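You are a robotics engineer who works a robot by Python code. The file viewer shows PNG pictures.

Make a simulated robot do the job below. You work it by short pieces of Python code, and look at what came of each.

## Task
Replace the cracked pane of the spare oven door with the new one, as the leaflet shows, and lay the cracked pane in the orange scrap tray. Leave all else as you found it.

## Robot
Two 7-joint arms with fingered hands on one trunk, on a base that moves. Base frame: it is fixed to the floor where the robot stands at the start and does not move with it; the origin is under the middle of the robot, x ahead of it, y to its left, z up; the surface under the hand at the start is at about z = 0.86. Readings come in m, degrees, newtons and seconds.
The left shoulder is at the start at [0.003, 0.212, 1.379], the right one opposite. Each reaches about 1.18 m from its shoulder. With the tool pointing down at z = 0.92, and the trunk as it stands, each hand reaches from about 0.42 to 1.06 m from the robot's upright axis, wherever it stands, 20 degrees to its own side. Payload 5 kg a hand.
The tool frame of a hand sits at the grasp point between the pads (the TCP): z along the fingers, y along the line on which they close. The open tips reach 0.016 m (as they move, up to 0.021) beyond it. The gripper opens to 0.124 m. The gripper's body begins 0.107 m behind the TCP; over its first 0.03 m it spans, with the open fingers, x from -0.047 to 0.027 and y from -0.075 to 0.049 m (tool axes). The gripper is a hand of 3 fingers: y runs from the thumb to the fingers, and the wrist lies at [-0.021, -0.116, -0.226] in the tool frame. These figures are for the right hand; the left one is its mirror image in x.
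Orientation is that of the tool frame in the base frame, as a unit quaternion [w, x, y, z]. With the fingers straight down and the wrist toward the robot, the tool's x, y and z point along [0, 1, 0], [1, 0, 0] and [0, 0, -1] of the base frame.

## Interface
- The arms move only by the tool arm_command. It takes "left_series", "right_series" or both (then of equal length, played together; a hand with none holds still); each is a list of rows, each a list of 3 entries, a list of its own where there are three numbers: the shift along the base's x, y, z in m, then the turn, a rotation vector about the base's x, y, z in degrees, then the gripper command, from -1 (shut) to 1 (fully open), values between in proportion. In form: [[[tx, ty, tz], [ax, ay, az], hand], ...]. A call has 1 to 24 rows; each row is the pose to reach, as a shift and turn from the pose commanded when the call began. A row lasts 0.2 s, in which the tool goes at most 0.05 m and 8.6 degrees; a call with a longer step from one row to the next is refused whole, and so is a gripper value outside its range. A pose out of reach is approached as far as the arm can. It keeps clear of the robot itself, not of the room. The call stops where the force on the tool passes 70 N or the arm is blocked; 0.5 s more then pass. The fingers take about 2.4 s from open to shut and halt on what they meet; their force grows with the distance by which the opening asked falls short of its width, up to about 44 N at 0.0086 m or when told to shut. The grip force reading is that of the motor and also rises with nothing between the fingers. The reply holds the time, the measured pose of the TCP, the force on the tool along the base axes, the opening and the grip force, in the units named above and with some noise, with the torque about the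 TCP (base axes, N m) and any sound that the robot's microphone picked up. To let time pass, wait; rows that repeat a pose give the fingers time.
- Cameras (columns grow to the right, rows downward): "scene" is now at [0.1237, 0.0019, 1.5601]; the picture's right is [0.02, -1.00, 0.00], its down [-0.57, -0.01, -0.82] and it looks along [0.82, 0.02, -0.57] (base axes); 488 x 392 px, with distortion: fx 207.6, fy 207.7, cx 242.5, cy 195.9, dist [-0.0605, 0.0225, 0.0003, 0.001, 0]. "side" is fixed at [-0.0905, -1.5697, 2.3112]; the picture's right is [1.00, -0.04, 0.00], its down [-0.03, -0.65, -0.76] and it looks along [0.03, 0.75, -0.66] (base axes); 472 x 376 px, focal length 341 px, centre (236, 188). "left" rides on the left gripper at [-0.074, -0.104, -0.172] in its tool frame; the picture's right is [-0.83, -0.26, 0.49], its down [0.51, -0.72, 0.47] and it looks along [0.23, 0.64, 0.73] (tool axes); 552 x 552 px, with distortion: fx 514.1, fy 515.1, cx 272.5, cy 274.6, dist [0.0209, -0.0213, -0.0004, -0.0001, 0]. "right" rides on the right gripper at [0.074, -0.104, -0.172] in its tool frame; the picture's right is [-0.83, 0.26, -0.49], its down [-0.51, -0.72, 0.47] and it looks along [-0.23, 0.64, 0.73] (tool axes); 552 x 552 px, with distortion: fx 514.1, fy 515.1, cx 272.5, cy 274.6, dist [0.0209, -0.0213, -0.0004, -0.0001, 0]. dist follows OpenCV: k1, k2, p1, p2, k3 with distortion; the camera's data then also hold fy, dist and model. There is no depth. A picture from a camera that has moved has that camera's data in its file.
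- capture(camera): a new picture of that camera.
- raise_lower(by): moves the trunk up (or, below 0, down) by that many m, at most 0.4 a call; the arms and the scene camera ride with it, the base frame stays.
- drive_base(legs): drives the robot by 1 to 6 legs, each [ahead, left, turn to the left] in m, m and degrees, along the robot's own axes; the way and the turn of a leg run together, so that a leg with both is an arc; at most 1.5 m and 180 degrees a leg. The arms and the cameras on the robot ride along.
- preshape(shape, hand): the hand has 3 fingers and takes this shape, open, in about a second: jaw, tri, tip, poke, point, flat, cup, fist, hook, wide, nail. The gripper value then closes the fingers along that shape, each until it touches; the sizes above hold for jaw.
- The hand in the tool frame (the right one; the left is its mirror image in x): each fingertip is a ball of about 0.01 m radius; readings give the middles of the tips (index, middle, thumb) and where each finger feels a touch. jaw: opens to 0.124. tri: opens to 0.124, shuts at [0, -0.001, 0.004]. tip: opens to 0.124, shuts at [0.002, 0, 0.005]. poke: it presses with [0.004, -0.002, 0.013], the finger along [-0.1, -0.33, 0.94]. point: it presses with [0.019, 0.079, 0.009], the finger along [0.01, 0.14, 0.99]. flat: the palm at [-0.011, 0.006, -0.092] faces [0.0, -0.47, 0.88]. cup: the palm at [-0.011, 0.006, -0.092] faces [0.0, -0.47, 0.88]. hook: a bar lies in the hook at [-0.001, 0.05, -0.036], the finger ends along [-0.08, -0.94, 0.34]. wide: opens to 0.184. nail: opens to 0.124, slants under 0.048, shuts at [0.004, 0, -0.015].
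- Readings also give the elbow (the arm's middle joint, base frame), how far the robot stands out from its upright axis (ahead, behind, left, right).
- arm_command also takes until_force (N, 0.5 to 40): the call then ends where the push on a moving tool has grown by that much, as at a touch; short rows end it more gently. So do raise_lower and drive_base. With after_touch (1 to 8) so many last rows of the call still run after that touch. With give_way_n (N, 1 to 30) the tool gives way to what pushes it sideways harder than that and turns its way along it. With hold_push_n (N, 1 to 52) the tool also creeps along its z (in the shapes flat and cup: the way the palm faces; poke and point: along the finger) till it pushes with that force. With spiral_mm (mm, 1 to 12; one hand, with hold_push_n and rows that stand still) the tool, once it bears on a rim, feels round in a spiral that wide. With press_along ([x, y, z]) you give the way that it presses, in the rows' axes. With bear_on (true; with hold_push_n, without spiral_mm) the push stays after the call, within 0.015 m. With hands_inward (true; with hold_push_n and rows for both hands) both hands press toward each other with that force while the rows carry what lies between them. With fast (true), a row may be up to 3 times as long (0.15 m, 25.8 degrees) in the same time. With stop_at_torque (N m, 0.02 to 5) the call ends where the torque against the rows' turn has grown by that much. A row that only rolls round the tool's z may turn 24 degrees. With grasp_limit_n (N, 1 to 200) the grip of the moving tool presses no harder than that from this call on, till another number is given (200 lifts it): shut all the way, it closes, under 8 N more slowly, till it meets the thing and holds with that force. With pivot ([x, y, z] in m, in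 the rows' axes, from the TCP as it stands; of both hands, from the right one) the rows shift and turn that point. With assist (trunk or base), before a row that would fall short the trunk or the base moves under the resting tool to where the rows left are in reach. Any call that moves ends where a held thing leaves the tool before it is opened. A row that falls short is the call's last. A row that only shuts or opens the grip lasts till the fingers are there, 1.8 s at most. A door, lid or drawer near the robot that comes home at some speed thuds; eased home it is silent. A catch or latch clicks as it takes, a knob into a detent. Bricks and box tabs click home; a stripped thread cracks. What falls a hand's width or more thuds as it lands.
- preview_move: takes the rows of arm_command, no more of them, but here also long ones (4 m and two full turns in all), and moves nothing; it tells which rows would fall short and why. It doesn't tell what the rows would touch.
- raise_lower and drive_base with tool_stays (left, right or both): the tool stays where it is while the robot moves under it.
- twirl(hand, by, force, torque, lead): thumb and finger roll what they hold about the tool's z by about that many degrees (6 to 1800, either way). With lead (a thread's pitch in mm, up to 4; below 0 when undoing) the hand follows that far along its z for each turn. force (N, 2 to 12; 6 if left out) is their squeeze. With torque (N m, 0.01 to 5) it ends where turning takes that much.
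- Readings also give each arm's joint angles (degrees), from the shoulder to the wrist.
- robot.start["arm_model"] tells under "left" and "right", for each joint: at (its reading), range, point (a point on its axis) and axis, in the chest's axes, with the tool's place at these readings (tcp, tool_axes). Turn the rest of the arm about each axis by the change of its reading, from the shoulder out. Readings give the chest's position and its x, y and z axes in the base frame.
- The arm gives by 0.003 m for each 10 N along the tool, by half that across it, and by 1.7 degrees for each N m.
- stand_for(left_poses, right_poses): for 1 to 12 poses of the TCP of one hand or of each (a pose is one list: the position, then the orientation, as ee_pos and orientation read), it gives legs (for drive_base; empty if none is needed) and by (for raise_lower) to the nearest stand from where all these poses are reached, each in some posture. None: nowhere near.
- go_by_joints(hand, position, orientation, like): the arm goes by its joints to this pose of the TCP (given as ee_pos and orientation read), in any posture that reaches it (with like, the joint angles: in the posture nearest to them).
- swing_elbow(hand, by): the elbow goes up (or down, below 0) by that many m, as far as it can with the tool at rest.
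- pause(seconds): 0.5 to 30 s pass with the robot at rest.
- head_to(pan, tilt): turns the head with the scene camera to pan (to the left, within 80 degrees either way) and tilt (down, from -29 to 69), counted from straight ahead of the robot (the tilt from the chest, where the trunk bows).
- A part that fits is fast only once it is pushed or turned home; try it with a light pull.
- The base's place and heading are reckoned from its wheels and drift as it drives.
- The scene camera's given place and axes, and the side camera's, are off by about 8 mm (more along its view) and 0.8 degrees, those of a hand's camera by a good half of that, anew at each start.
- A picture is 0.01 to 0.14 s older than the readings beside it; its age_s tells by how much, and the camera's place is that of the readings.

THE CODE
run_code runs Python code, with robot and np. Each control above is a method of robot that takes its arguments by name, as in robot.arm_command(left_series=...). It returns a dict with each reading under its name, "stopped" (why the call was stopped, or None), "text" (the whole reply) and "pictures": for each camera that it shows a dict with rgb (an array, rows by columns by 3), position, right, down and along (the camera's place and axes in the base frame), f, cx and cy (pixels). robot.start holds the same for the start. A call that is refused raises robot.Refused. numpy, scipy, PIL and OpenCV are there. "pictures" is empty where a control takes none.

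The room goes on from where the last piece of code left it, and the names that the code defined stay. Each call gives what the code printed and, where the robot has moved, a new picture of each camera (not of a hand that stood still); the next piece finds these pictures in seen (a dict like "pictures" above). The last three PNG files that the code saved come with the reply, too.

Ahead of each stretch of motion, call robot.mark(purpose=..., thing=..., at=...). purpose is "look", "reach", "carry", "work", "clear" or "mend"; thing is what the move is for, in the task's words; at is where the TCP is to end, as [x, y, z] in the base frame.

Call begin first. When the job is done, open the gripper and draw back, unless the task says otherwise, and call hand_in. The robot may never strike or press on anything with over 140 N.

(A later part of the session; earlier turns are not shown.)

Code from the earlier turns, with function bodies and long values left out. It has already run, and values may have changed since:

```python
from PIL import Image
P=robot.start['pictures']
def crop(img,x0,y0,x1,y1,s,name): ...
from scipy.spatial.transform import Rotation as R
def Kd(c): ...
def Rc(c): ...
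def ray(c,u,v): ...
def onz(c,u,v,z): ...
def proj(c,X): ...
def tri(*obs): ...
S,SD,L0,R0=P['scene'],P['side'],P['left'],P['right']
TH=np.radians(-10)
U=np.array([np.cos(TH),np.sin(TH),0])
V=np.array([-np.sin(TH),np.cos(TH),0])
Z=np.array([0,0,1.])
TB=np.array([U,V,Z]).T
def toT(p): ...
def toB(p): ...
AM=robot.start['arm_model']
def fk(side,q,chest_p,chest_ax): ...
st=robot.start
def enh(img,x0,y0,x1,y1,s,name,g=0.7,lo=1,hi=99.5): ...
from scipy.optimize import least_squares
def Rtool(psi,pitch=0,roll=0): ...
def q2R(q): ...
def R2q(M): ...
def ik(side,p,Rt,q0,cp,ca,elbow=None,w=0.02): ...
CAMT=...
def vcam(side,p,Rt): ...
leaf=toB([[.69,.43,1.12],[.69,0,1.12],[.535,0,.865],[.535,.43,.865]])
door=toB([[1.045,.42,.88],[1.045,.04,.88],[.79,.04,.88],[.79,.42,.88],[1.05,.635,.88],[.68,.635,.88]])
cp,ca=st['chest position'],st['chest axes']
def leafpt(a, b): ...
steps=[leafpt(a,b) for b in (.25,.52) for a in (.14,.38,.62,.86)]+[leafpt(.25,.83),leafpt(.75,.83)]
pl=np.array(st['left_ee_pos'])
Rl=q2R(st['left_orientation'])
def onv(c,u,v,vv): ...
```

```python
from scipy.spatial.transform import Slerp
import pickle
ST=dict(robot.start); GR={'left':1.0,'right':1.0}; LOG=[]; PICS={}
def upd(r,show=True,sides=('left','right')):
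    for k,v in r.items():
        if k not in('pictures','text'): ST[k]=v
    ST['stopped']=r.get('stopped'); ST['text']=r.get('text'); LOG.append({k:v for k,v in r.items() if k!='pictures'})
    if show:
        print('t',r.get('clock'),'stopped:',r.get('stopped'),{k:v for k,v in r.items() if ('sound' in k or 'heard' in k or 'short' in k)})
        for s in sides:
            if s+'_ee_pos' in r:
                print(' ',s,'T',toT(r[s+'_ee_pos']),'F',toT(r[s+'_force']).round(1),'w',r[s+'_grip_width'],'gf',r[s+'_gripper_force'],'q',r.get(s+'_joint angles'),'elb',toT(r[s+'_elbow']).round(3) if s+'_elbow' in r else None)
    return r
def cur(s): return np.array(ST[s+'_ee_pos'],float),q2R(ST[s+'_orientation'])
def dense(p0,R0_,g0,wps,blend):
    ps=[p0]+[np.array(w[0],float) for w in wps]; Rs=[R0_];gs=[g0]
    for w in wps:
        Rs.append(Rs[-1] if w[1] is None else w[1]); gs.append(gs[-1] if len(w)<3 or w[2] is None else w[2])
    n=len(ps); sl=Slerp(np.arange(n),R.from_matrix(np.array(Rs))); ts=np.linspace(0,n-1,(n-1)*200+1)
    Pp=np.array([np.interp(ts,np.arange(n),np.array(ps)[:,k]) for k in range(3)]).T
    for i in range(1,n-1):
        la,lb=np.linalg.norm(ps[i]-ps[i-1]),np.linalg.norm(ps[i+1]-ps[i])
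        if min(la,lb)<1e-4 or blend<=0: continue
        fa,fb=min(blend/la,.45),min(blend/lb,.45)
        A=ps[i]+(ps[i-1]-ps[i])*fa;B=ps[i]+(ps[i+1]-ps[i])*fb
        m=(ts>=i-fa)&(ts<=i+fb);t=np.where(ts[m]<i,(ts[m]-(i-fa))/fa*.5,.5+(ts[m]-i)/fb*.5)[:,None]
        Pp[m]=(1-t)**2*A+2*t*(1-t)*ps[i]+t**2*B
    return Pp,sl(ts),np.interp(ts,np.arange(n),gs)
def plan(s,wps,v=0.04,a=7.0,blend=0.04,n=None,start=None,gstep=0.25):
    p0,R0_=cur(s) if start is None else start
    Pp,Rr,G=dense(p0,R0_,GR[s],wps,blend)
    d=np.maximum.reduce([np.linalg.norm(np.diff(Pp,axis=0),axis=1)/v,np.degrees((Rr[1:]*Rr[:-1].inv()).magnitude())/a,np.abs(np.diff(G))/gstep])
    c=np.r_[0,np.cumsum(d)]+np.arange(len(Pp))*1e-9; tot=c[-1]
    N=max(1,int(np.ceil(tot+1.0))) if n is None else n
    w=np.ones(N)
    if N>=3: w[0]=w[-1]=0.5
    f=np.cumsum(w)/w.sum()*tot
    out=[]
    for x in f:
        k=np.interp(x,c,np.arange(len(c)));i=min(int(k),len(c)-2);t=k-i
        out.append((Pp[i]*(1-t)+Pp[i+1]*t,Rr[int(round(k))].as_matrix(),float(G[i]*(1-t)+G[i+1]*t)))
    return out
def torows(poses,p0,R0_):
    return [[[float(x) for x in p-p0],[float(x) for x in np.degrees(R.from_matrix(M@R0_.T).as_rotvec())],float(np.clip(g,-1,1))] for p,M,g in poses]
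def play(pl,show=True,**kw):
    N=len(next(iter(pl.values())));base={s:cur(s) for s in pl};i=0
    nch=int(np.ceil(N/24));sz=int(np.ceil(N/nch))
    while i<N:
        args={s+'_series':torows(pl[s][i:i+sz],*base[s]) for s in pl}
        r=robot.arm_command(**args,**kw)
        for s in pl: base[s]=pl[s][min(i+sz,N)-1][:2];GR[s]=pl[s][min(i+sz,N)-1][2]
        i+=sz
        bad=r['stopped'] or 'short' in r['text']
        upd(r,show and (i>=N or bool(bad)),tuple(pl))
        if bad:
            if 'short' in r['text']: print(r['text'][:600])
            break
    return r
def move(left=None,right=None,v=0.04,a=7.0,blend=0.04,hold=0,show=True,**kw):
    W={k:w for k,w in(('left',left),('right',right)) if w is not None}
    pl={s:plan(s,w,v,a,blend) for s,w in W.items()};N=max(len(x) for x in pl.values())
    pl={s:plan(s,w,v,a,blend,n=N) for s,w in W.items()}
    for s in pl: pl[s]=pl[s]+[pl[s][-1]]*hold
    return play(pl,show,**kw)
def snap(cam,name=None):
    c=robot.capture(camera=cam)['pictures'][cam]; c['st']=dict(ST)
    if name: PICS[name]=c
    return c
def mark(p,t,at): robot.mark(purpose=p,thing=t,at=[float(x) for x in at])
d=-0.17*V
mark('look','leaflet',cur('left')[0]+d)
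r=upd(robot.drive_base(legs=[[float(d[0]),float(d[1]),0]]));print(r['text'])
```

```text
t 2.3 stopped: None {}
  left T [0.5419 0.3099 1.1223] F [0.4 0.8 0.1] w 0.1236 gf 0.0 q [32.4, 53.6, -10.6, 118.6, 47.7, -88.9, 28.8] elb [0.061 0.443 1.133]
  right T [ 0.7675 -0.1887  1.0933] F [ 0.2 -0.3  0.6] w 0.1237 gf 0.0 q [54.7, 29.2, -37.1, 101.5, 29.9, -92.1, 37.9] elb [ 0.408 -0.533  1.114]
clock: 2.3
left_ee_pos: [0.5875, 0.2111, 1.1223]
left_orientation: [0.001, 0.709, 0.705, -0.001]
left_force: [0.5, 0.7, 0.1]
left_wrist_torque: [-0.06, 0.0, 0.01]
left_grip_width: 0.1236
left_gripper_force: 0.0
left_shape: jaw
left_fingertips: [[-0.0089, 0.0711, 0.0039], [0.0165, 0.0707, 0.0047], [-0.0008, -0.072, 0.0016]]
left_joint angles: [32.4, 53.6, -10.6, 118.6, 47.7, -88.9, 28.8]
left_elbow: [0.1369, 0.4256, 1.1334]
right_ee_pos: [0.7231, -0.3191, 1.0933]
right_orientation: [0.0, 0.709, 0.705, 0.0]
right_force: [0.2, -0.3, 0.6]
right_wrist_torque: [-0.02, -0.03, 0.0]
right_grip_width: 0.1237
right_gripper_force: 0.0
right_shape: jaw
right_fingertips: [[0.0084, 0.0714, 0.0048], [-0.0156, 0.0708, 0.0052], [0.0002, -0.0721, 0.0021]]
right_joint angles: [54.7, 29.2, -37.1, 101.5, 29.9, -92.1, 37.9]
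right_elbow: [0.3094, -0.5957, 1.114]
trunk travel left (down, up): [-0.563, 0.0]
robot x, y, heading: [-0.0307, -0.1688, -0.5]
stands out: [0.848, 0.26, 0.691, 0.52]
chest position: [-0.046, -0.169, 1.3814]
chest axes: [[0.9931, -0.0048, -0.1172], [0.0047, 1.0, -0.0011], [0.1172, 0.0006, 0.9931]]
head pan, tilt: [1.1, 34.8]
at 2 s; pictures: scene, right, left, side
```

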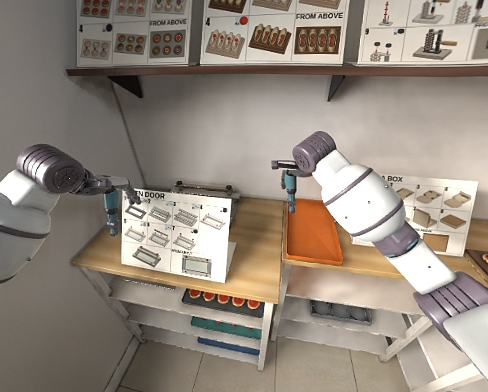

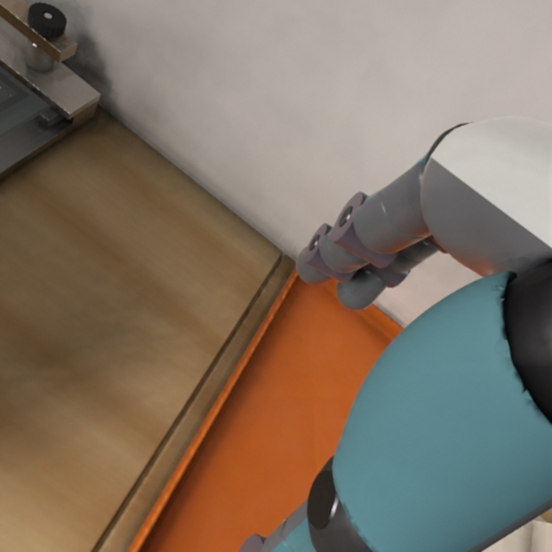

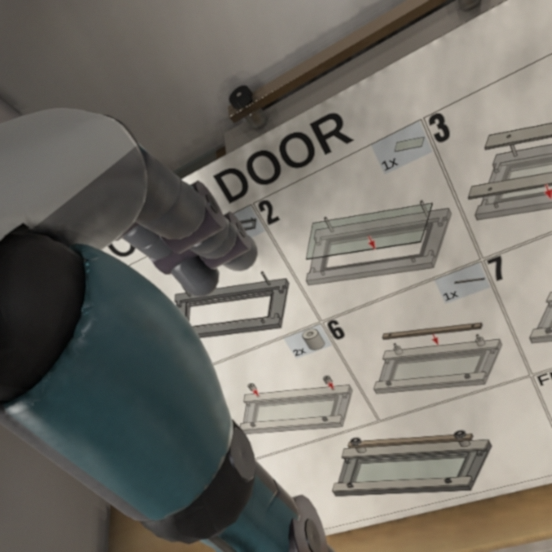

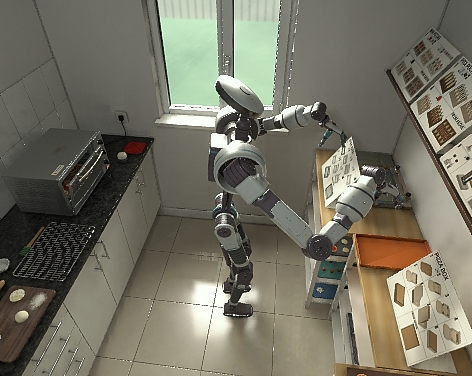

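```python
PICS['L1']=L1=seen['left'];PICS['R1']=R1=seen['right'];PICS['S1']=S1=seen['scene']
crop(L1['rgb'],160,90,552,520,3,'a.png')
enh(R1['rgb'],0,0,160,200,6,'b.png')
print('nutR',toT(tri((R0,208,150),(R1,47,17))[0]),tri((R0,208,150),(R1,47,17))[1])
print('strip corner',toT(tri((R0,241.3,209.5),(R1,100.5,94.5))[0]),tri((R0,241.3,209.5),(R1,100.5,94.5))[1])
print('nutL',toT(tri((L0,369,18),(L1,241,95))[0]),tri((L0,369,18),(L1,241,95))[1])
for uv in [(110,112),(280,250)]: print('wall/table',toT(onz(R1,*uv,.86)))
cp,ca=ST['chest position'],ST['chest axes']
for pt,psi,pi in [((.52,.22,1.26),0,0),((.50,.2,1.27),-10,0),((.52,.25,1.27),-20,0),((.52,.2,1.28),-10,10)]:
    p=toB(pt);Rt=Rtool(psi,pi);print(pt,psi,pi,proj(vcam('left',p,Rt),steps).round().astype(int).tolist())
    q,e,er,pts=ik('left',p,Rt,np.array(ST['left_joint angles']),cp,ca);print(q.round(),e,er,toT(pts[3]))
for pt,psi,pi in [((.72,.45,1.28),10,0),((.72,.42,1.28),15,10),((.74,.40,1.28),20,15)]:
    p=toB(pt);Rt=Rtool(psi,pi);print(pt,psi,pi,proj(vcam('left',p,Rt),door).round().astype(int).tolist())
    q,e,er,pts=ik('left',p,Rt,np.array(ST['left_joint angles']),cp,ca);print(q.round(),e,er,toT(pts[3]))
for pt,psi,pi in [((.88,.05,1.2),30,0),((.9,.1,1.2),40,10),((.92,.15,1.22),45,15),((.92,.15,1.22),60,15)]:
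    p=toB(pt);Rt=Rtool(psi,pi);print(pt,psi,pi,proj(vcam('right',p,Rt),door).round().astype(int).tolist())
    q,e,er,pts=ik('right',p,Rt,np.array(ST['right_joint angles']),cp,ca);print(q.round(),e,er,toT(pts[3]),toT(pts[5]))
```

```text
nutR [1.0127 0.0994 0.9451] [0.0001, 0.0001]
strip corner [1.0329 0.0428 0.8943] [0.0002, 0.0002]
nutL [1.0312 0.3892 0.9379] [0.0007, 0.0007]
wall/table [1.0572 0.0384 0.86  ]
wall/table [ 1.0585 -0.1945  0.86  ]
(0.52, 0.22, 1.26) 0 0 [[205, 406], [299, 353], [403, 294], [519, 229], [254, 464], [346, 417], [447, 365], [560, 307], [345, 506], [550, 410]]
[  51.   49.  -15.  124.   58. -105.   30.] 2.2081108129110487e-06 0.0004825704659260781 [0.151  0.4319 1.1759]
(0.5, 0.2, 1.27) -10 0 [[176, 441], [260, 375], [348, 305], [441, 232], [232, 493], [313, 431], [399, 366], [489, 298], [326, 521], [498, 396]]
[  51.   50.  -13.  126.   65. -103.   24.] 2.1013593748070303e-06 0.00046943306469368433 [0.1468 0.436  1.1803]
(0.52, 0.25, 1.27) -20 0 [[214, 462], [295, 377], [375, 292], [456, 208], [278, 511], [355, 430], [431, 350], [508, 269], [377, 528], [529, 368]]
[ 50.  52. -10. 118.  72. -99.   8.] 1.912688450184917e-06 0.000620769200593406 [0.1339 0.443  1.1832]
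(0.52, 0.2, 1.28) -10 10 [[170, 419], [251, 352], [338, 281], [430, 205], [226, 461], [303, 400], [385, 335], [473, 266], [315, 478], [477, 355]]
[  60.   45.  -19.  117.   66. -114.   24.] 2.914930566675312e-06 0.0007043577252923149 [0.2066 0.4122 1.1976]
(0.72, 0.45, 1.28) 10 0 [[409, 246], [744, 107], [936, 302], [476, 435], [269, 301], [308, 593]]
[ 70.  42. -20.  76.  46. -92.   5.] 7.123376172129476e-06 0.0012386299543659018 [0.2475 0.4035 1.2443]
(0.72, 0.42, 1.28) 15 10 [[373, 190], [717, 67], [856, 284], [419, 380], [233, 237], [259, 512]]
[  75.   38.  -24.   72.   43. -102.   10.] 7.899682686739945e-06 0.0014574664856002587 [0.2828 0.3815 1.266 ]
(0.74, 0.4, 1.28) 20 15 [[364, 172], [726, 72], [828, 313], [394, 370], [219, 209], [231, 485]]
[  79.   34.  -27.   65.   39. -105.   14.] 9.33492595172872e-06 0.0017124017814552806 [0.3141 0.3563 1.2857]
(0.88, 0.05, 1.2) 30 0 [[44, 134], [234, 407], [-5, 594], [-242, 193], [-46, -3], [-467, 38]]
[ 78.   3. -41.  60.  35. -81.  16.] 7.956004971845709e-06 0.0011913541705255767 [ 0.4957 -0.3071  1.2503] [ 0.7903 -0.0264  1.4254]
(0.9, 0.1, 1.2) 40 10 [[141, 124], [276, 431], [20, 575], [-125, 158], [78, -27], [-334, -29]]
[ 93. -12. -35.  20.  39. -76.  -7.] 6.726871229026616e-05 0.010538811600071139 [ 0.4778 -0.1851  1.3754] [0.8562 0.0355 1.4421]
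(0.92, 0.15, 1.22) 45 15 [[176, 150], [280, 473], [19, 596], [-82, 179], [129, -9], [-268, -18]]
[ 98. -17. -36.   9.  41. -71. -13.] 0.036923516965685875 5.862085140898694 [ 0.457  -0.1473  1.4204] [0.8427 0.0674 1.4586]
(0.92, 0.15, 1.22) 60 15 [[237, 175], [261, 513], [-24, 564], [0, 147], [229, 27], [-109, -55]]
[ 98. -16. -35.   9.  46. -73. -29.] 0.04304936756521357 6.867537663922489 [ 0.4595 -0.1518  1.4202] [0.8474 0.0589 1.4581]
at 2 s; pictures: a.png, b.png
```

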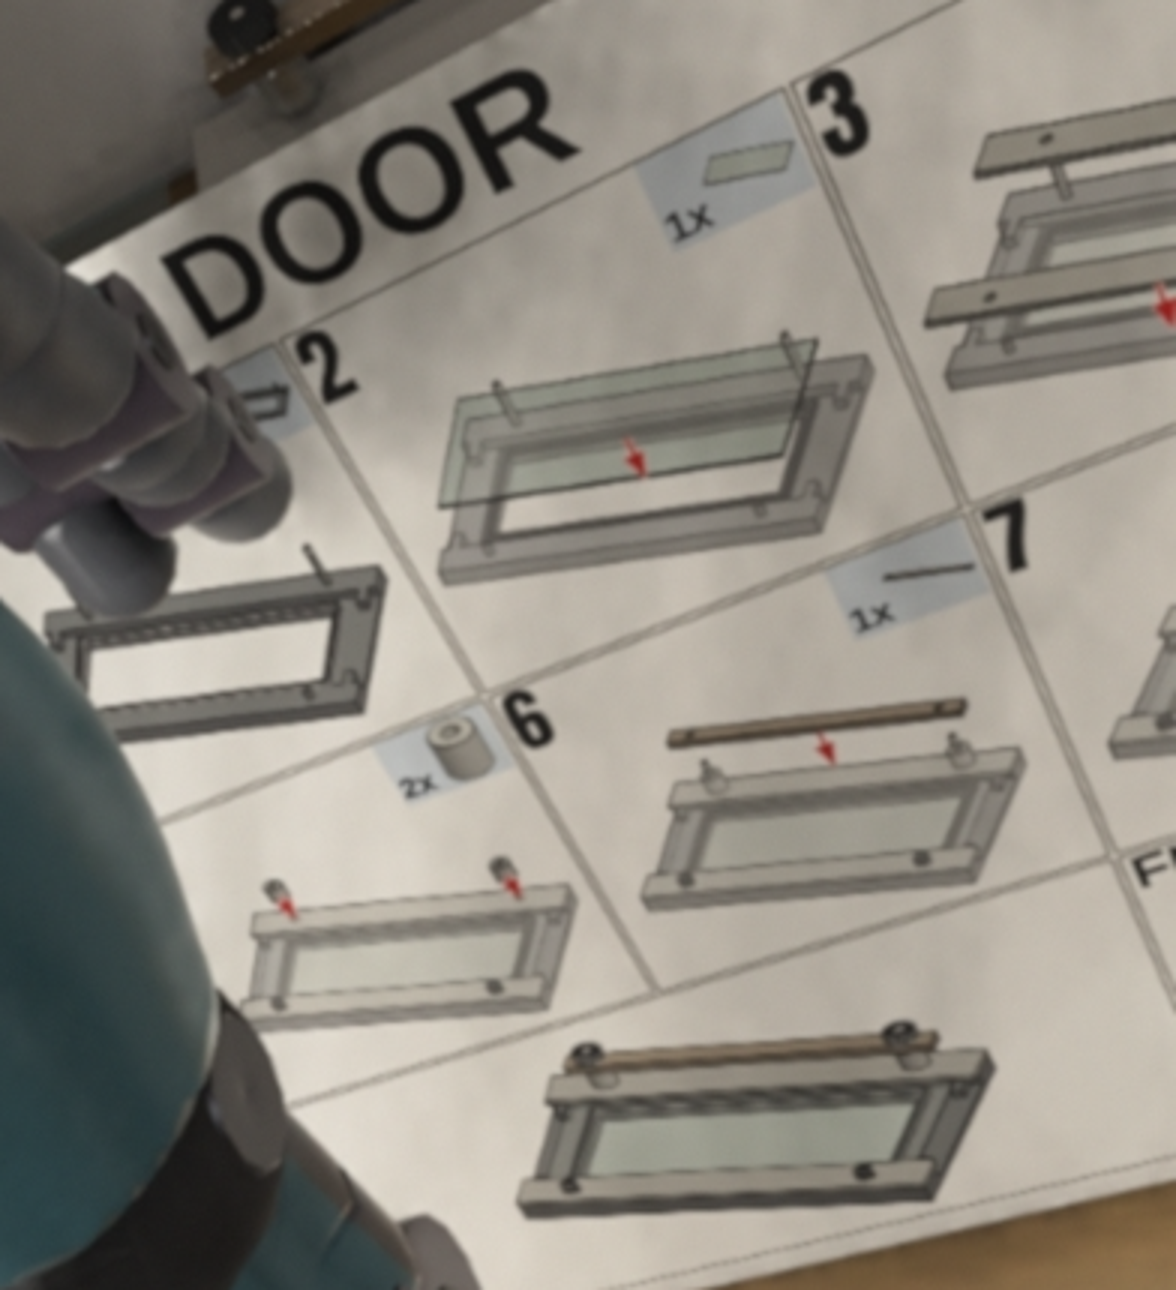

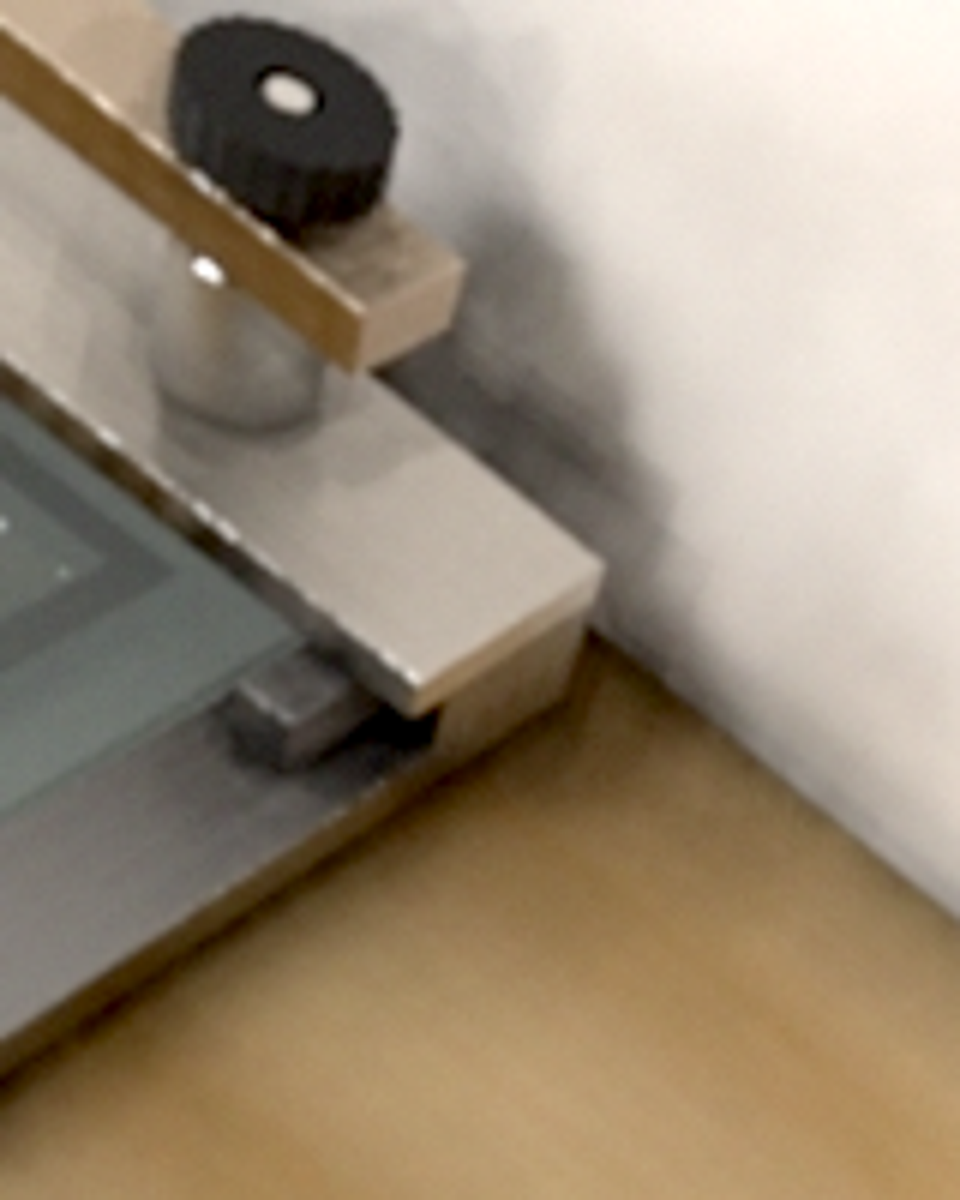

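```python
pL=toB((.52,.27,1.27)); mark('look','leaflet',pL)
move(left=[(pL,Rtool(-20))],right=[(toB((.74,-.12,1.2)),Rtool(25))])
PICS['L2']=L2=snap('left');PICS['R2']=R2=snap('right')
crop(L2['rgb'],230,100,552,552,3,'a.png')
```

```text
t 4.0 stopped: None {}
  left T [0.5201 0.2665 1.2679] F [ 0.6  0.1 -0.5] w 0.1236 gf 0.0 q [49.7, 54.5, -10.8, 116.4, 73.4, -97.1, 6.8] elb [0.118 0.452 1.196]
  right T [ 0.7422 -0.1196  1.1986] F [ 0.2 -0.3 -0.1] w 0.1237 gf 0.0 q [63.9, 24.2, -37.0, 101.6, 39.4, -97.5, 28.4] elb [ 0.457 -0.489  1.163]
at 4 s; pictures: scene, right, left, side, a.png
```

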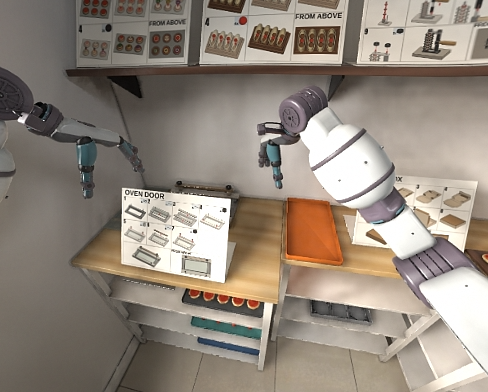

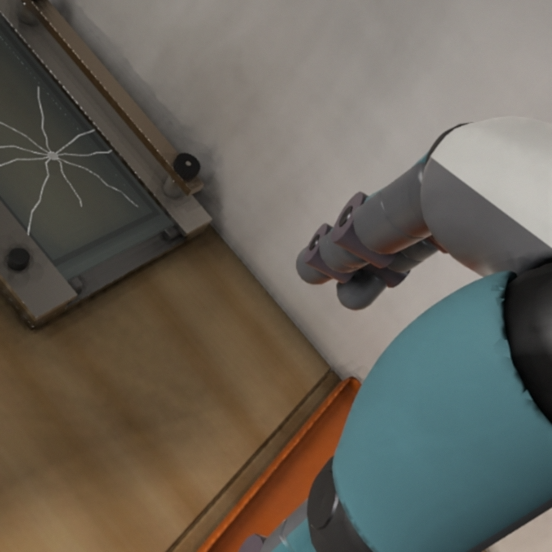

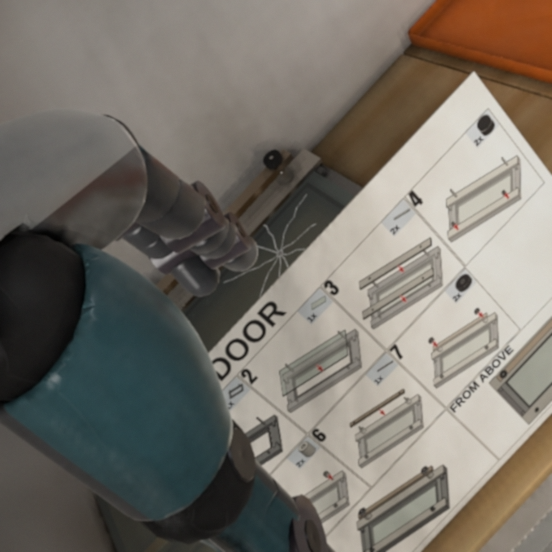

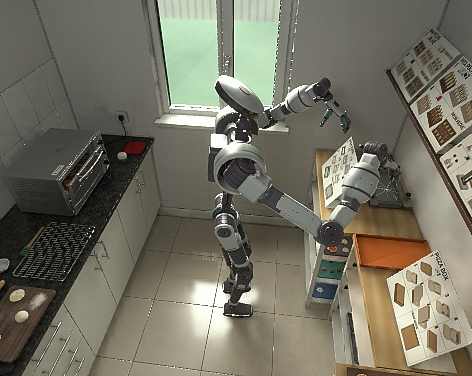

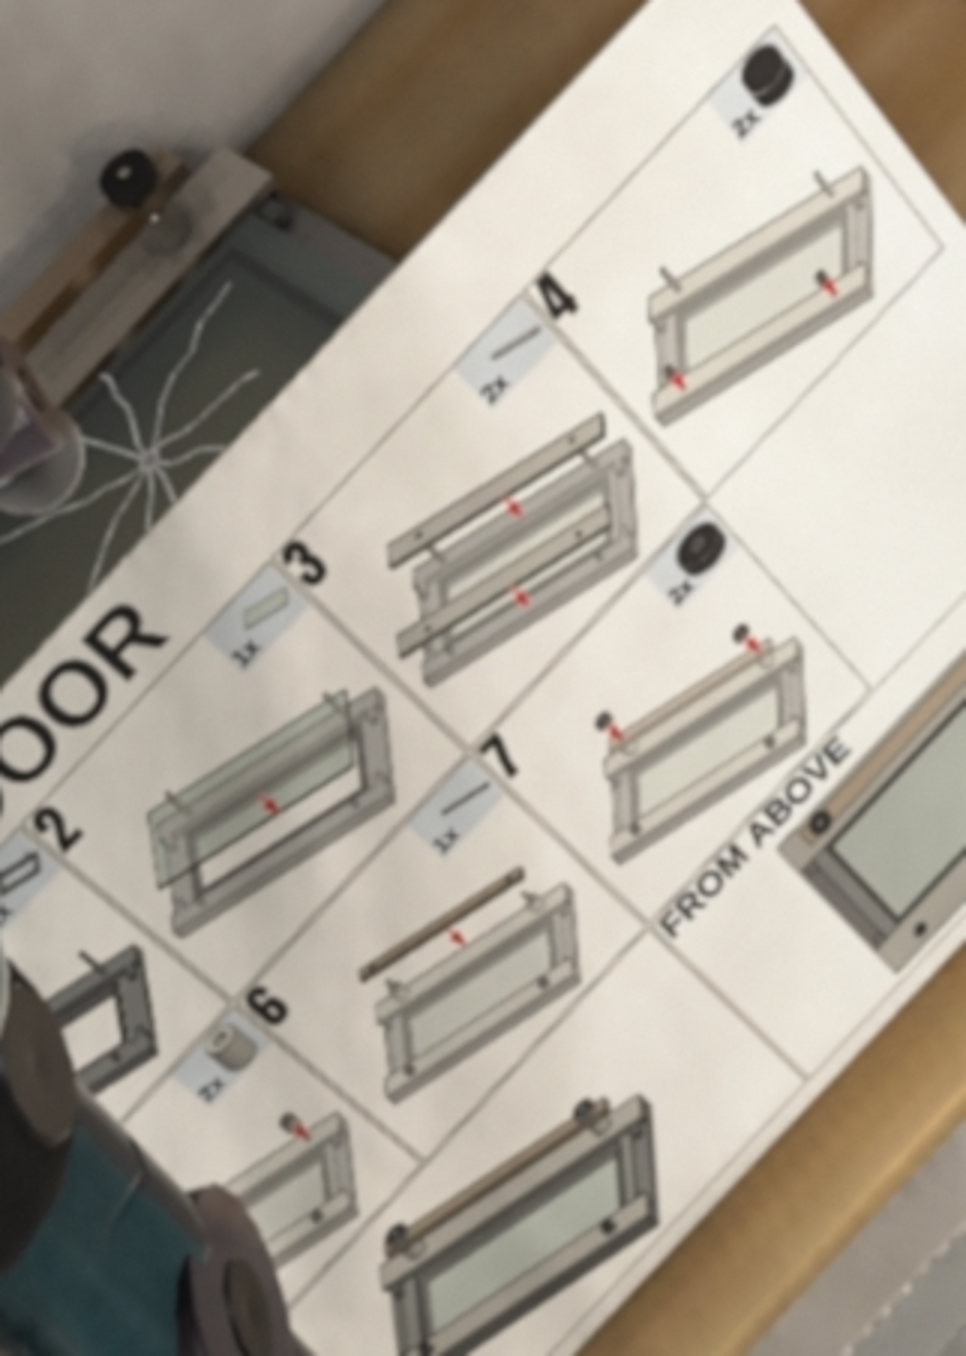

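```python
S2=seen['scene']
def T3(*o):
    X,e=tri(*o);return toT(X),e
print('TR',T3((L2,474,71),(S1,230.5,198.5),(S,283,204.3)))
print('TL',T3((L0,327,98),(S2,122.5,187.5),(S,164,192)))
print('2/3 line top',T3((L1,423.5,119),(L2,322.3,287)))
print('6/7 cross',T3((L1,482,260),(L2,386.5,351)))
print('bottom cross',T3((L1,530,375),(L2,445.5,410)))
print('nutR',T3((R0,210,148.3),(R1,48,15.5),(R2,188,163.5)),T3((R2,188,163.5),(L2,271,158)))
print('screwR',T3((R0,44,324),(R2,18,256.5)))
print('strip corner',T3((R0,241.3,209.5),(R1,100.5,94.5),(R2,212,219)))
print('front strip corner',T3((R0,88,400),(R2,35,320)))
for uv in [(146,0)]: pass
enh(R2['rgb'],0,0,240,350,4,'a.png')
```

```text
TR (array([0.6802, 0.0011, 1.1418]), [0.0118, 0.0056, 0.0068])
TL (array([0.6794, 0.4254, 1.1376]), [0.0097, 0.0054, 0.0044])
2/3 line top (array([0.6603, 0.212 , 1.1008]), [0.0007, 0.0007])
6/7 cross (array([0.629 , 0.2119, 1.0051]), [0.0007, 0.0007])
bottom cross (array([0.6233, 0.2095, 0.8096]), [0.0005, 0.0005])
nutR (array([1.0167, 0.0989, 0.9454]), [0.0007, 0.0021, 0.0028]) (array([1.0336, 0.1041, 0.9338]), [0.0026, 0.0026])
screwR (array([0.8146, 0.1003, 0.8934]), [0.0021, 0.0021])
strip corner (array([1.0375, 0.0427, 0.8915]), [0.0014, 0.0019, 0.0029])
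front strip corner (array([0.7943, 0.0414, 0.8806]), [0.0023, 0.0023])
at 4 s; pictures: a.png
```

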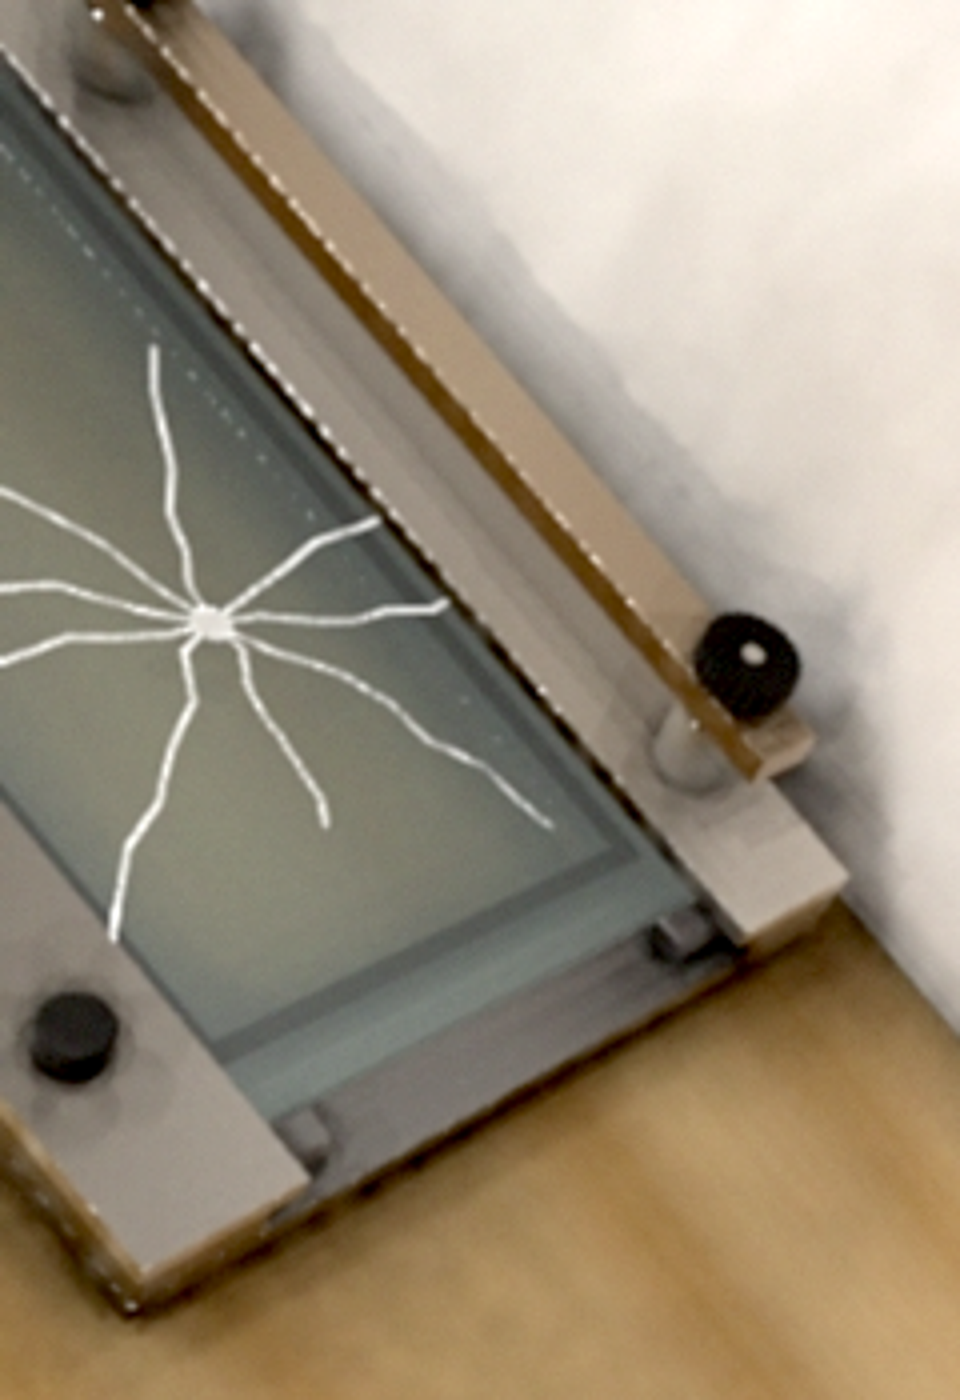

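```python
import time
LT=np.array([0.68,1.137]);LB=np.array([0.535,0.862]);LV=(0.0,0.428)
def d_leaf(X):
    a=X[:,[0,2]]-LB;e=LT-LB;t=np.clip(a@e/(e@e),0,1);d=np.linalg.norm(a-t[:,None]*e,axis=1)
    dv=np.maximum(0,np.maximum(LV[0]-X[:,1],X[:,1]-LV[1]));return np.hypot(d,dv)
WALLU=1.058;WALLV=0.645
def spheres(side,q,cp,ca):
    t,T,pts,axs=fk(side,q,cp,ca);X=[];r=[];nm=[]
    def add(p,rr,n):X.append(p);r.append(rr);nm.append(n)
    for f in np.linspace(.2,1,7): add(pts[1]+(pts[3]-pts[1])*f,.058,'upper')
    for f in np.linspace(0,1,13): add(pts[3]+(pts[5]-pts[3])*f,.07 if .4<f<.8 else .052,'fore')
    for f in(-.04,0,.04): add(pts[5]+axs[5]*f,.05,'wrist')
    add(pts[6],.035,'wr2');add(t+T@CAMT[side][0],.025,'cam')
    m=1 if side=='right' else -1
    for y,z in((-.045,-.135),(0,-.115),(.03,-.09)): add(t+T@np.array([-.008*m,y,z]),.03,'palm')
    return toT(np.array(X)),np.array(r),nm
def clear(side,q,cp,ca,full=False):
    X,r,nm=spheres(side,q,cp,ca)
    D={'leaf':d_leaf(X)-r,'rear':WALLU-X[:,0]-r,'left':WALLV-X[:,1]-r,
       'shelf':np.hypot(np.maximum(0,.83-X[:,0]),np.maximum(0,1.465-X[:,2]))-r}
    if full: return {k:(round(float(v.min()),3),nm[int(v.argmin())]) for k,v in D.items()}
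    return min(v.min() for v in D.values())
# analytic-ish swivel sampling
def swivel_ik(side,p,Rt,cp,ca,ang,q0):
    m=1 if side=='right' else -1
    _,_,pts,_=fk(side,q0,cp,ca);Sh=pts[1];l1=np.linalg.norm(pts[3]-pts[1]);l2=np.linalg.norm(pts[5]-pts[3])
    W=p+Rt@np.array([-.0213*m,-.1158,-.2254]);d=np.linalg.norm(W-Sh)
    if d>l1+l2-0.005: return None
    n=(W-Sh)/d;a=(l1**2-l2**2+d*d)/(2*d);h=np.sqrt(max(l1**2-a*a,0))
    dn=-Z-n*(n@-Z);dn/=np.linalg.norm(dn);out=np.cross(dn,n)*m
    E=Sh+n*a+h*(np.cos(np.radians(ang))*dn+np.sin(np.radians(ang))*out)
    q,e,er,pts=ik(side,p,Rt,q0,cp,ca,elbow=E)
    if e>.002 or er>.5 or np.linalg.norm(pts[3]-E)>.04: return None
    return q
def chest_at(u,v,hd=0,dz=0):
    Rz=R.from_euler('z',hd,degrees=True).as_matrix()
    return toB((u,v,0))+Rz@np.array([-.0171,0,1.3805+dz]),(Rz@np.array(robot.start['chest axes']).T).T
QR=np.array([64,24,-37,100,39,-90,10.]);QL=np.array([50,45,-20,100,50,-90,10.])
keys={'nutR':('right',(1.015,.099,.94),80),'nutL':('right',(1.02,.385,.94),80),'scrR':('right',(.815,.1,.895),80),'scrL':('right',(.82,.385,.895),80),
      'scrL110':('right',(.82,.385,.895),110),'pane0':('right',(.917,.24,.885),0),'new':('right',(.84,.54,.90),90),'LscrL':('left',(.82,.385,.895),-80),'LnutL':('left',(1.02,.385,.94),-80),'Lend':('left',(.917,.42,.885),-90)}
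t0=time.time()
for su,sv,hd in[(.2,-.17,0),(.22,-.05,-10),(.22,-.25,10)]:
    cp,ca=chest_at(su,sv,hd);print('stand',su,sv,hd)
    for k,(s,pt,psi) in keys.items():
        o=[]
        for ang in(30,60,90,110,130):
            q=swivel_ik(s,toB(pt),Rtool(psi),cp,ca,ang,QR if s=='right' else QL)
            o.append('   -  ' if q is None else '%6.3f'%clear(s,q,cp,ca))
        print('  %-8s'%k,*o)
print(time.time()-t0)
```

```text
stand 0.2 -0.17 0
  nutR     -0.030 -0.033 -0.032 -0.029 -0.023
  nutL        -      -      -      -      -  
  scrR      0.047  0.047  0.047  0.047  0.047
  scrL        -   -0.038 -0.013 -0.010    -  
  scrL110     -      -      -      -      -  
  pane0    -0.069 -0.048 -0.010  0.008  0.016
  new         -      -      -      -      -  
  LscrL    -0.058 -0.030 -0.012 -0.000  0.011
  LnutL       -      -      -      -      -  
  Lend        -      -      -      -      -  
stand 0.22 -0.05 -10
  nutR     -0.028 -0.031 -0.030 -0.026 -0.018
  nutL        -      -      -      -      -  
  scrR      0.047  0.047  0.047  0.047  0.047
  scrL     -0.062 -0.044  0.004  0.029  0.038
  scrL110  -0.039 -0.018  0.012  0.030  0.032
  pane0    -0.063 -0.040 -0.001  0.022  0.029
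  new         -      -      -      -      -  
  LscrL    -0.029  0.013  0.002  0.000  0.028
  LnutL    -0.019 -0.018 -0.020 -0.023 -0.027
  Lend     -0.025  0.006  0.028  0.028  0.030
stand 0.22 -0.25 10
  nutR     -0.035 -0.038 -0.038 -0.035 -0.029
  nutL        -      -      -      -      -  
  scrR      0.047  0.047  0.047  0.047  0.027
  scrL        -      -      -      -      -  
  scrL110     -      -      -      -      -  
  pane0    -0.057 -0.034 -0.003  0.012  0.017
  new         -      -      -      -      -  
  LscrL    -0.058 -0.051 -0.040 -0.030 -0.021
  LnutL       -      -      -      -      -  
  Lend        -      -      -      -      -  
19.507983446121216
at 4 s; pictures: none, as the robot has not moved
```

```python
def rot(a,t):
    K=np.array([[0,-a[2],a[1]],[a[2],0,-a[0]],[-a[1],a[0],0]]);return np.eye(3)+np.sin(t)*K+(1-np.cos(t))*K@K
def sp1(a,p,q):
    p=p-a*(a@p);q=q-a*(a@q);return np.arctan2(a@np.cross(p,q),p@q)
def dec3(a,b,c,M):
    p=c;q=M@c;ab=a@b
    al=(ab*(b@p)-a@q)/(ab*ab-1);be=(ab*(a@q)-b@p)/(ab*ab-1);x=np.cross(a,b)
    g2=(1-al*al-be*be-2*al*be*ab)/(x@x)
    if g2<-1e-3: return []
    out=[]
    for sg in(1,-1):
        z=al*a+be*b+sg*np.sqrt(max(g2,0))*x;t2=sp1(b,p,z);t1=sp1(a,z,q)
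        N=(rot(a,t1)@rot(b,t2)).T@M;w=np.cross(c,b);out.append((t1,t2,sp1(c,w,N@w)))
    return out
AMD={s:dict(P=np.array(AM[s]['point']),A=np.array(AM[s]['axis'])/np.linalg.norm(AM[s]['axis'],axis=1)[:,None],at=np.array(AM[s]['at']),rg=np.array(AM[s]['range']),tcp=np.array(AM[s]['tcp']),T=np.array(AM[s]['tool_axes']).T) for s in AM}
def aik(side,p,Rt,cp,ca,ang,lim=2):
    m=AMD[side];C=np.array(ca).T;sg=1 if side=='right' else -1
    p=C.T@(p-np.array(cp));Rt=C.T@Rt;Rall=Rt@m['T'].T;Pp,A=m['P'],m['A']
    Sh,E0,W0=Pp[1],Pp[3],Pp[5];W=p+Rall@(W0-m['tcp']);d=np.linalg.norm(W-Sh)
    a=A[3];u=W0-E0;v=Sh-E0;up=u-a*(a@u);vp=v-a*(a@v);dp2=d*d-(a@(u-v))**2
    cs=(up@up+vp@vp-dp2)/(2*np.linalg.norm(up)*np.linalg.norm(vp))
    if abs(cs)>1: return []
    t0=sp1(a,u,v);sol=[]
    for t4 in(t0+np.arccos(cs),t0-np.arccos(cs)):
        q4=(m['at'][3]+np.degrees(t4)+180)%360-180
        if not m['rg'][3,0]+lim<q4<m['rg'][3,1]-lim: continue
        R4=rot(a,t4);W1=E0+R4@u
        n0=(W1-Sh)/np.linalg.norm(W1-Sh);e0=(E0-Sh)-n0*(n0@(E0-Sh));e0/=np.linalg.norm(e0)
        n=(W-Sh)/d;g=C.T@-Z;dn=g-n*(n@g);dn/=np.linalg.norm(dn);e=np.cos(np.radians(ang))*dn+np.sin(np.radians(ang))*np.cross(dn,n)*sg
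        Rs=np.array([n,e,np.cross(n,e)]).T@np.array([n0,e0,np.cross(n0,e0)])
        for s3 in dec3(A[0],A[1],A[2],Rs):
            for w3 in dec3(A[4],A[5],A[6],(Rs@R4).T@Rall):
                q=(m['at']+np.degrees([*s3,t4,*w3])+180)%360-180
                if np.all(q>m['rg'][:,0]+lim) and np.all(q<m['rg'][:,1]-lim): sol.append(q)
    return sol
def swivel(side,q,cp,ca):
    _,_,pts,_=fk(side,q,cp,ca);n=pts[5]-pts[1];n/=np.linalg.norm(n);dn=-Z-n*(n@-Z);dn/=np.linalg.norm(dn);e=pts[3]-pts[1]
    return np.degrees(np.arctan2(e@np.cross(dn,n)*(1 if side=='right' else -1),e@dn))
for r_ in [robot.start,ST]:
    for s in('left','right'):
        a=swivel(s,r_[s+'_joint angles'],r_['chest position'],r_['chest axes']);print(s,a,r_[s+'_joint angles'],[x.round(1) for x in aik(s,np.array(r_[s+'_ee_pos']),q2R(r_[s+'_orientation']),r_['chest position'],r_['chest axes'],a)])
keys={'nutR':('right',(1.015,.099,.94),60),'nutL':('right',(1.02,.385,.94),60),'scrR':('right',(.815,.1,.895),90),'scrL':('right',(.82,.385,.895),90),
      'pane0':('right',(.917,.24,.885),0),'fstrip180':('right',(.815,.24,.885),180),'new':('right',(.84,.54,.90),90),'tray':('right',(.87,-.32,.88),90),
      'LscrL':('left',(.82,.385,.895),-90),'LnutL':('left',(1.02,.385,.94),-60),'Lend':('left',(.917,.42,.885),-90),'Lpane':('left',(.917,.24,.90),0),'Lnew':('left',(.84,.54,.90),90),'Ltray':('left',(.87,-.32,.88),-90),'Lfs180':('left',(.815,.24,.885),180)}
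def table(keys,stands,angs=(45,60,75,90,105,120,135,150,165)):
  for su,sv,hd in stands:
    cp,ca=chest_at(su,sv,hd);print('stand',su,sv,hd,angs)
    for k,(s,pt,psi) in keys.items():
        o=[]
        for ang in angs:
            qs=[q for q in aik(s,toB(pt),Rtool(*np.atleast_1d(psi)),cp,ca,ang) if q[5]<0 and q[0]>0]
            o.append('   -  ' if not qs else '%6.3f'%clear(s,qs[0],cp,ca))
        print('  %-9s'%k,*o)
table(keys,[(.30,0,-10),(.33,.05,-10),(.33,.12,-10),(.33,0.05,0)])
```

```text
left 52.57597241561007 [32.4, 53.6, -10.6, 118.6, 47.7, -88.9, 28.8] [array([ 32.6,  53.7, -10.6, 118.6,  47.8, -89.2,  28.7]), array([  32.6,   53.7,  -10.6,  118.6, -132.2,   89.2, -151.3])]
right 45.45097948657113 [54.7, 29.3, -37.1, 101.5, 29.9, -92.1, 37.9] [array([ 54.8,  29.2, -37.2, 101.7,  29.7, -92.1,  38.1]), array([  54.8,   29.2,  -37.2,  101.7, -150.3,   92.1, -141.9])]
left 46.84742219885129 [49.7, 54.5, -10.8, 116.4, 73.4, -97.1, 6.8] [array([ 49.8,  54.4, -11. , 116.2,  73.4, -97.1,   6.8])]
right 43.24124347453858 [63.9, 24.2, -37.0, 101.6, 39.4, -97.5, 28.4] [array([ 64.1,  24.1, -37.1, 101.2,  39.6, -97.5,  28.2]), array([  64.1,   24.1,  -37.1,  101.2, -140.4,   97.4, -151.8])]
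stand 0.3 0 -10 (45, 60, 75, 90, 105, 120, 135, 150, 165)
  nutR      -0.009 -0.009 -0.009 -0.009 -0.009 -0.009 -0.009    -      -  
  nutL      -0.014 -0.014 -0.014 -0.014 -0.014 -0.014 -0.014    -      -  
  scrR       0.062  0.062  0.062  0.062  0.062  0.043  0.004    -      -  
  scrL       0.002  0.012  0.031  0.055  0.066  0.062  0.034    -      -  
  pane0     -0.009  0.004  0.017  0.037  0.047  0.050  0.018    -      -  
  fstrip180  0.017  0.037  0.048  0.048  0.049  0.051  0.053    -      -  
  new          -      -      -      -      -      -      -      -      -  
  tray       0.105  0.104  0.104  0.106  0.110  0.115    -      -      -  
  LscrL      0.013  0.005 -0.038 -0.063 -0.068 -0.054    -      -      -  
  LnutL     -0.014 -0.014 -0.014 -0.014 -0.014 -0.014    -      -      -  
  Lend       0.027  0.023 -0.009 -0.028 -0.031 -0.018    -      -      -  
  Lpane     -0.069 -0.069 -0.067 -0.032 -0.008  0.025    -      -      -  
  Lnew         -   -0.021 -0.034 -0.059 -0.062 -0.044    -      -      -  
  Ltray     -0.038 -0.027  0.005  0.060  0.080  0.066  0.030    -      -  
  Lfs180       -      -   -0.034  0.021  0.054  0.056  0.053    -      -  
stand 0.33 0.05 -10 (45, 60, 75, 90, 105, 120, 135, 150, 165)
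  nutR      -0.009 -0.009 -0.009 -0.009 -0.009 -0.009 -0.019    -      -  
  nutL      -0.014 -0.014 -0.014 -0.014 -0.014 -0.014 -0.014    -      -  
  scrR       0.062  0.062  0.062  0.062  0.062  0.033 -0.014    -      -  
  scrL       0.017  0.028  0.048  0.066  0.066  0.033 -0.010    -      -  
  pane0      0.001  0.015  0.028  0.048  0.054  0.028 -0.020    -      -  
  fstrip180    -    0.047  0.047  0.047  0.048  0.050  0.014    -      -  
  new       -0.039 -0.016  0.028  0.045  0.045    -      -      -      -  
  tray       0.107  0.106  0.107  0.109  0.113  0.114    -      -      -  
  LscrL      0.019 -0.043 -0.088 -0.114 -0.119 -0.103    -      -      -  
  LnutL     -0.014 -0.019 -0.053 -0.070 -0.068 -0.048    -      -      -  
  Lend       0.023 -0.028 -0.065 -0.085 -0.088 -0.072    -      -      -  
  Lpane     -0.064 -0.065 -0.054 -0.051 -0.038 -0.000    -      -      -  
  Lnew         -      -   -0.083 -0.107 -0.109 -0.087    -      -      -  
  Ltray     -0.039 -0.043  0.011  0.067  0.078  0.060  0.020    -      -  
  Lfs180       -      -    0.003  0.026  0.039  0.054  0.011    -      -  
stand 0.33 0.12 -10 (45, 60, 75, 90, 105, 120, 135, 150, 165)
  nutR      -0.009 -0.009 -0.009 -0.009 -0.009 -0.009 -0.009    -      -  
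  nutL      -0.014 -0.014 -0.014 -0.014 -0.014 -0.014 -0.020    -      -  
  scrR       0.060  0.062  0.062  0.062  0.062  0.056    -      -      -  
  scrL       0.013  0.023  0.042  0.066  0.066  0.024 -0.025    -      -  
  pane0     -0.009  0.007  0.019  0.043  0.053  0.023 -0.030    -      -  
  fstrip180    -    0.047  0.047  0.047  0.048  0.045 -0.004    -      -  
  new       -0.035 -0.031  0.021  0.045  0.045  0.045  0.022    -      -  
  tray       0.112  0.111  0.112  0.114  0.115  0.109    -      -      -  
  LscrL     -0.040 -0.103 -0.148 -0.172 -0.173 -0.151    -      -      -  
  LnutL     -0.022 -0.073 -0.107 -0.123 -0.119 -0.095    -      -      -  
  Lend      -0.031 -0.085 -0.123 -0.142 -0.142 -0.123    -      -      -  
  Lpane     -0.057 -0.047 -0.070 -0.076 -0.056 -0.013    -      -      -  
  Lnew         -      -      -   -0.157 -0.153 -0.125    -      -      -  
  Ltray     -0.030 -0.027  0.017  0.064  0.079  0.081    -      -      -  
  Lfs180       -      -    0.007  0.002  0.019  0.046 -0.008    -      -  
stand 0.33 0.05 0 (45, 60, 75, 90, 105, 120, 135, 150, 165)
  nutR      -0.009 -0.009 -0.009 -0.009 -0.009 -0.009 -0.049    -      -  
  nutL      -0.014 -0.014 -0.014 -0.014 -0.014 -0.014 -0.027    -      -  
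  scrR       0.062  0.062  0.062  0.062  0.062  0.014    -      -      -  
  scrL       0.034  0.047  0.066  0.066  0.066  0.024 -0.035    -      -  
  pane0      0.018  0.030  0.045  0.053  0.054  0.022 -0.041    -      -  
  fstrip180  0.046  0.046  0.046  0.047  0.047  0.045 -0.006    -      -  
  new       -0.042 -0.010  0.038  0.045  0.045  0.045  0.024    -      -  
  tray       0.107  0.106  0.106  0.108  0.112  0.115    -      -      -  
  LscrL      0.023 -0.035 -0.078 -0.102 -0.105 -0.088    -      -      -  
  LnutL     -0.014 -0.014 -0.033 -0.048 -0.046 -0.027    -      -      -  
  Lend       0.028 -0.014 -0.048 -0.066 -0.067 -0.052    -      -      -  
  Lpane     -0.061 -0.062 -0.061 -0.037 -0.025  0.011    -      -      -  
  Lnew         -      -   -0.072 -0.094 -0.095 -0.072    -      -      -  
  Ltray     -0.046 -0.036  0.006  0.059  0.081  0.083    -      -      -  
  Lfs180       -      -   -0.016  0.031  0.053  0.055  0.043    -      -
at 4 s; pictures: none, as the robot has not moved
```

```python
def pose7(pt,*ang): return [float(x) for x in toB(pt)]+R2q(Rtool(*ang))
for ps in ([pose7((1.02,.385,.94),60)],[pose7((1.02,.385,.94),60),pose7((1.015,.1,.94),60),pose7((.82,.385,.895),90),pose7((.82,.1,.895),90)],[pose7((.84,.54,.9),90),pose7((.87,-.32,.88),90)]):
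    r=robot.stand_for(right_poses=ps);print(r['text'])
p0,M0=cur('right')
for pt in [(1.05,-.35,1.0),(1.10,-.35,1.0),(1.2,-.35,1.0),(1.3,-.35,1.0),(1.1,-.35,.8)]:
    print(pt,robot.preview_move(right_series=torows([(toB(pt),Rtool(10),1)],p0,M0))['text'][:330])
sd=snap('side');crop(sd['rgb'],190,60,330,330,4,'a.png')
```

```text
legs: [[0.225, 0.225, 0.0], [0.0, 0.0, 15.0]]
by: -0.2
legs: [[0.225, 0.225, 0.0], [0.0, 0.0, 15.0]]
by: -0.1
legs: [[0.225, 0.3, 0.0]]
by: -0.2
(1.05, -0.35, 1.0) every row is in reach
right fingertips at the last pose, as now bent (base frame): [[1.042, -0.52, 0.997], [1.042, -0.545, 0.996], [0.899, -0.529, 0.999]]
(1.1, -0.35, 1.0) right hand would fall short: row 1 (row 1: the arm is stretched; short by 0.048 m and 2.0 degrees; the last pose is in reach with the trunk moved by -0.05 m; with assist the robot looks for a place from which the rows are in reach)
right fingertips at the last pose, as now bent (base frame): [[1.091, -0.529, 0.997], [1.091, -0.5
(1.2, -0.35, 1.0) right hand would fall short: row 1 (row 1: the arm is stretched; short by 0.161 m and 4.0 degrees; no clear posture reaches the last pose from here; it does with the base 0.2 m ahead and 0.0 to the left and the trunk moved by -0.15; with assist the robot looks for a place from which the rows are in reach)
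right fingertips at the
(1.3, -0.35, 1.0) right hand would fall short: row 1 (row 1: the arm is stretched; short by 0.268 m and 7.0 degrees; no clear posture reaches the last pose from here; it does with the base 0.3 m ahead and 0.0 to the left and the trunk moved by -0.15; with assist the robot looks for a place from which the rows are in reach)
right fingertips at the
(1.1, -0.35, 0.8) right hand would fall short: row 1 (row 1: the arm is stretched; short by 0.114 m and 3.0 degrees; the last pose is in reach with the trunk moved by -0.1 m; with assist the robot looks for a place from which the rows are in reach)
right fingertips at the last pose, as now bent (base frame): [[1.091, -0.529, 0.797], [1.091, -0.55
at 4 s; pictures: scene, side, a.png
```

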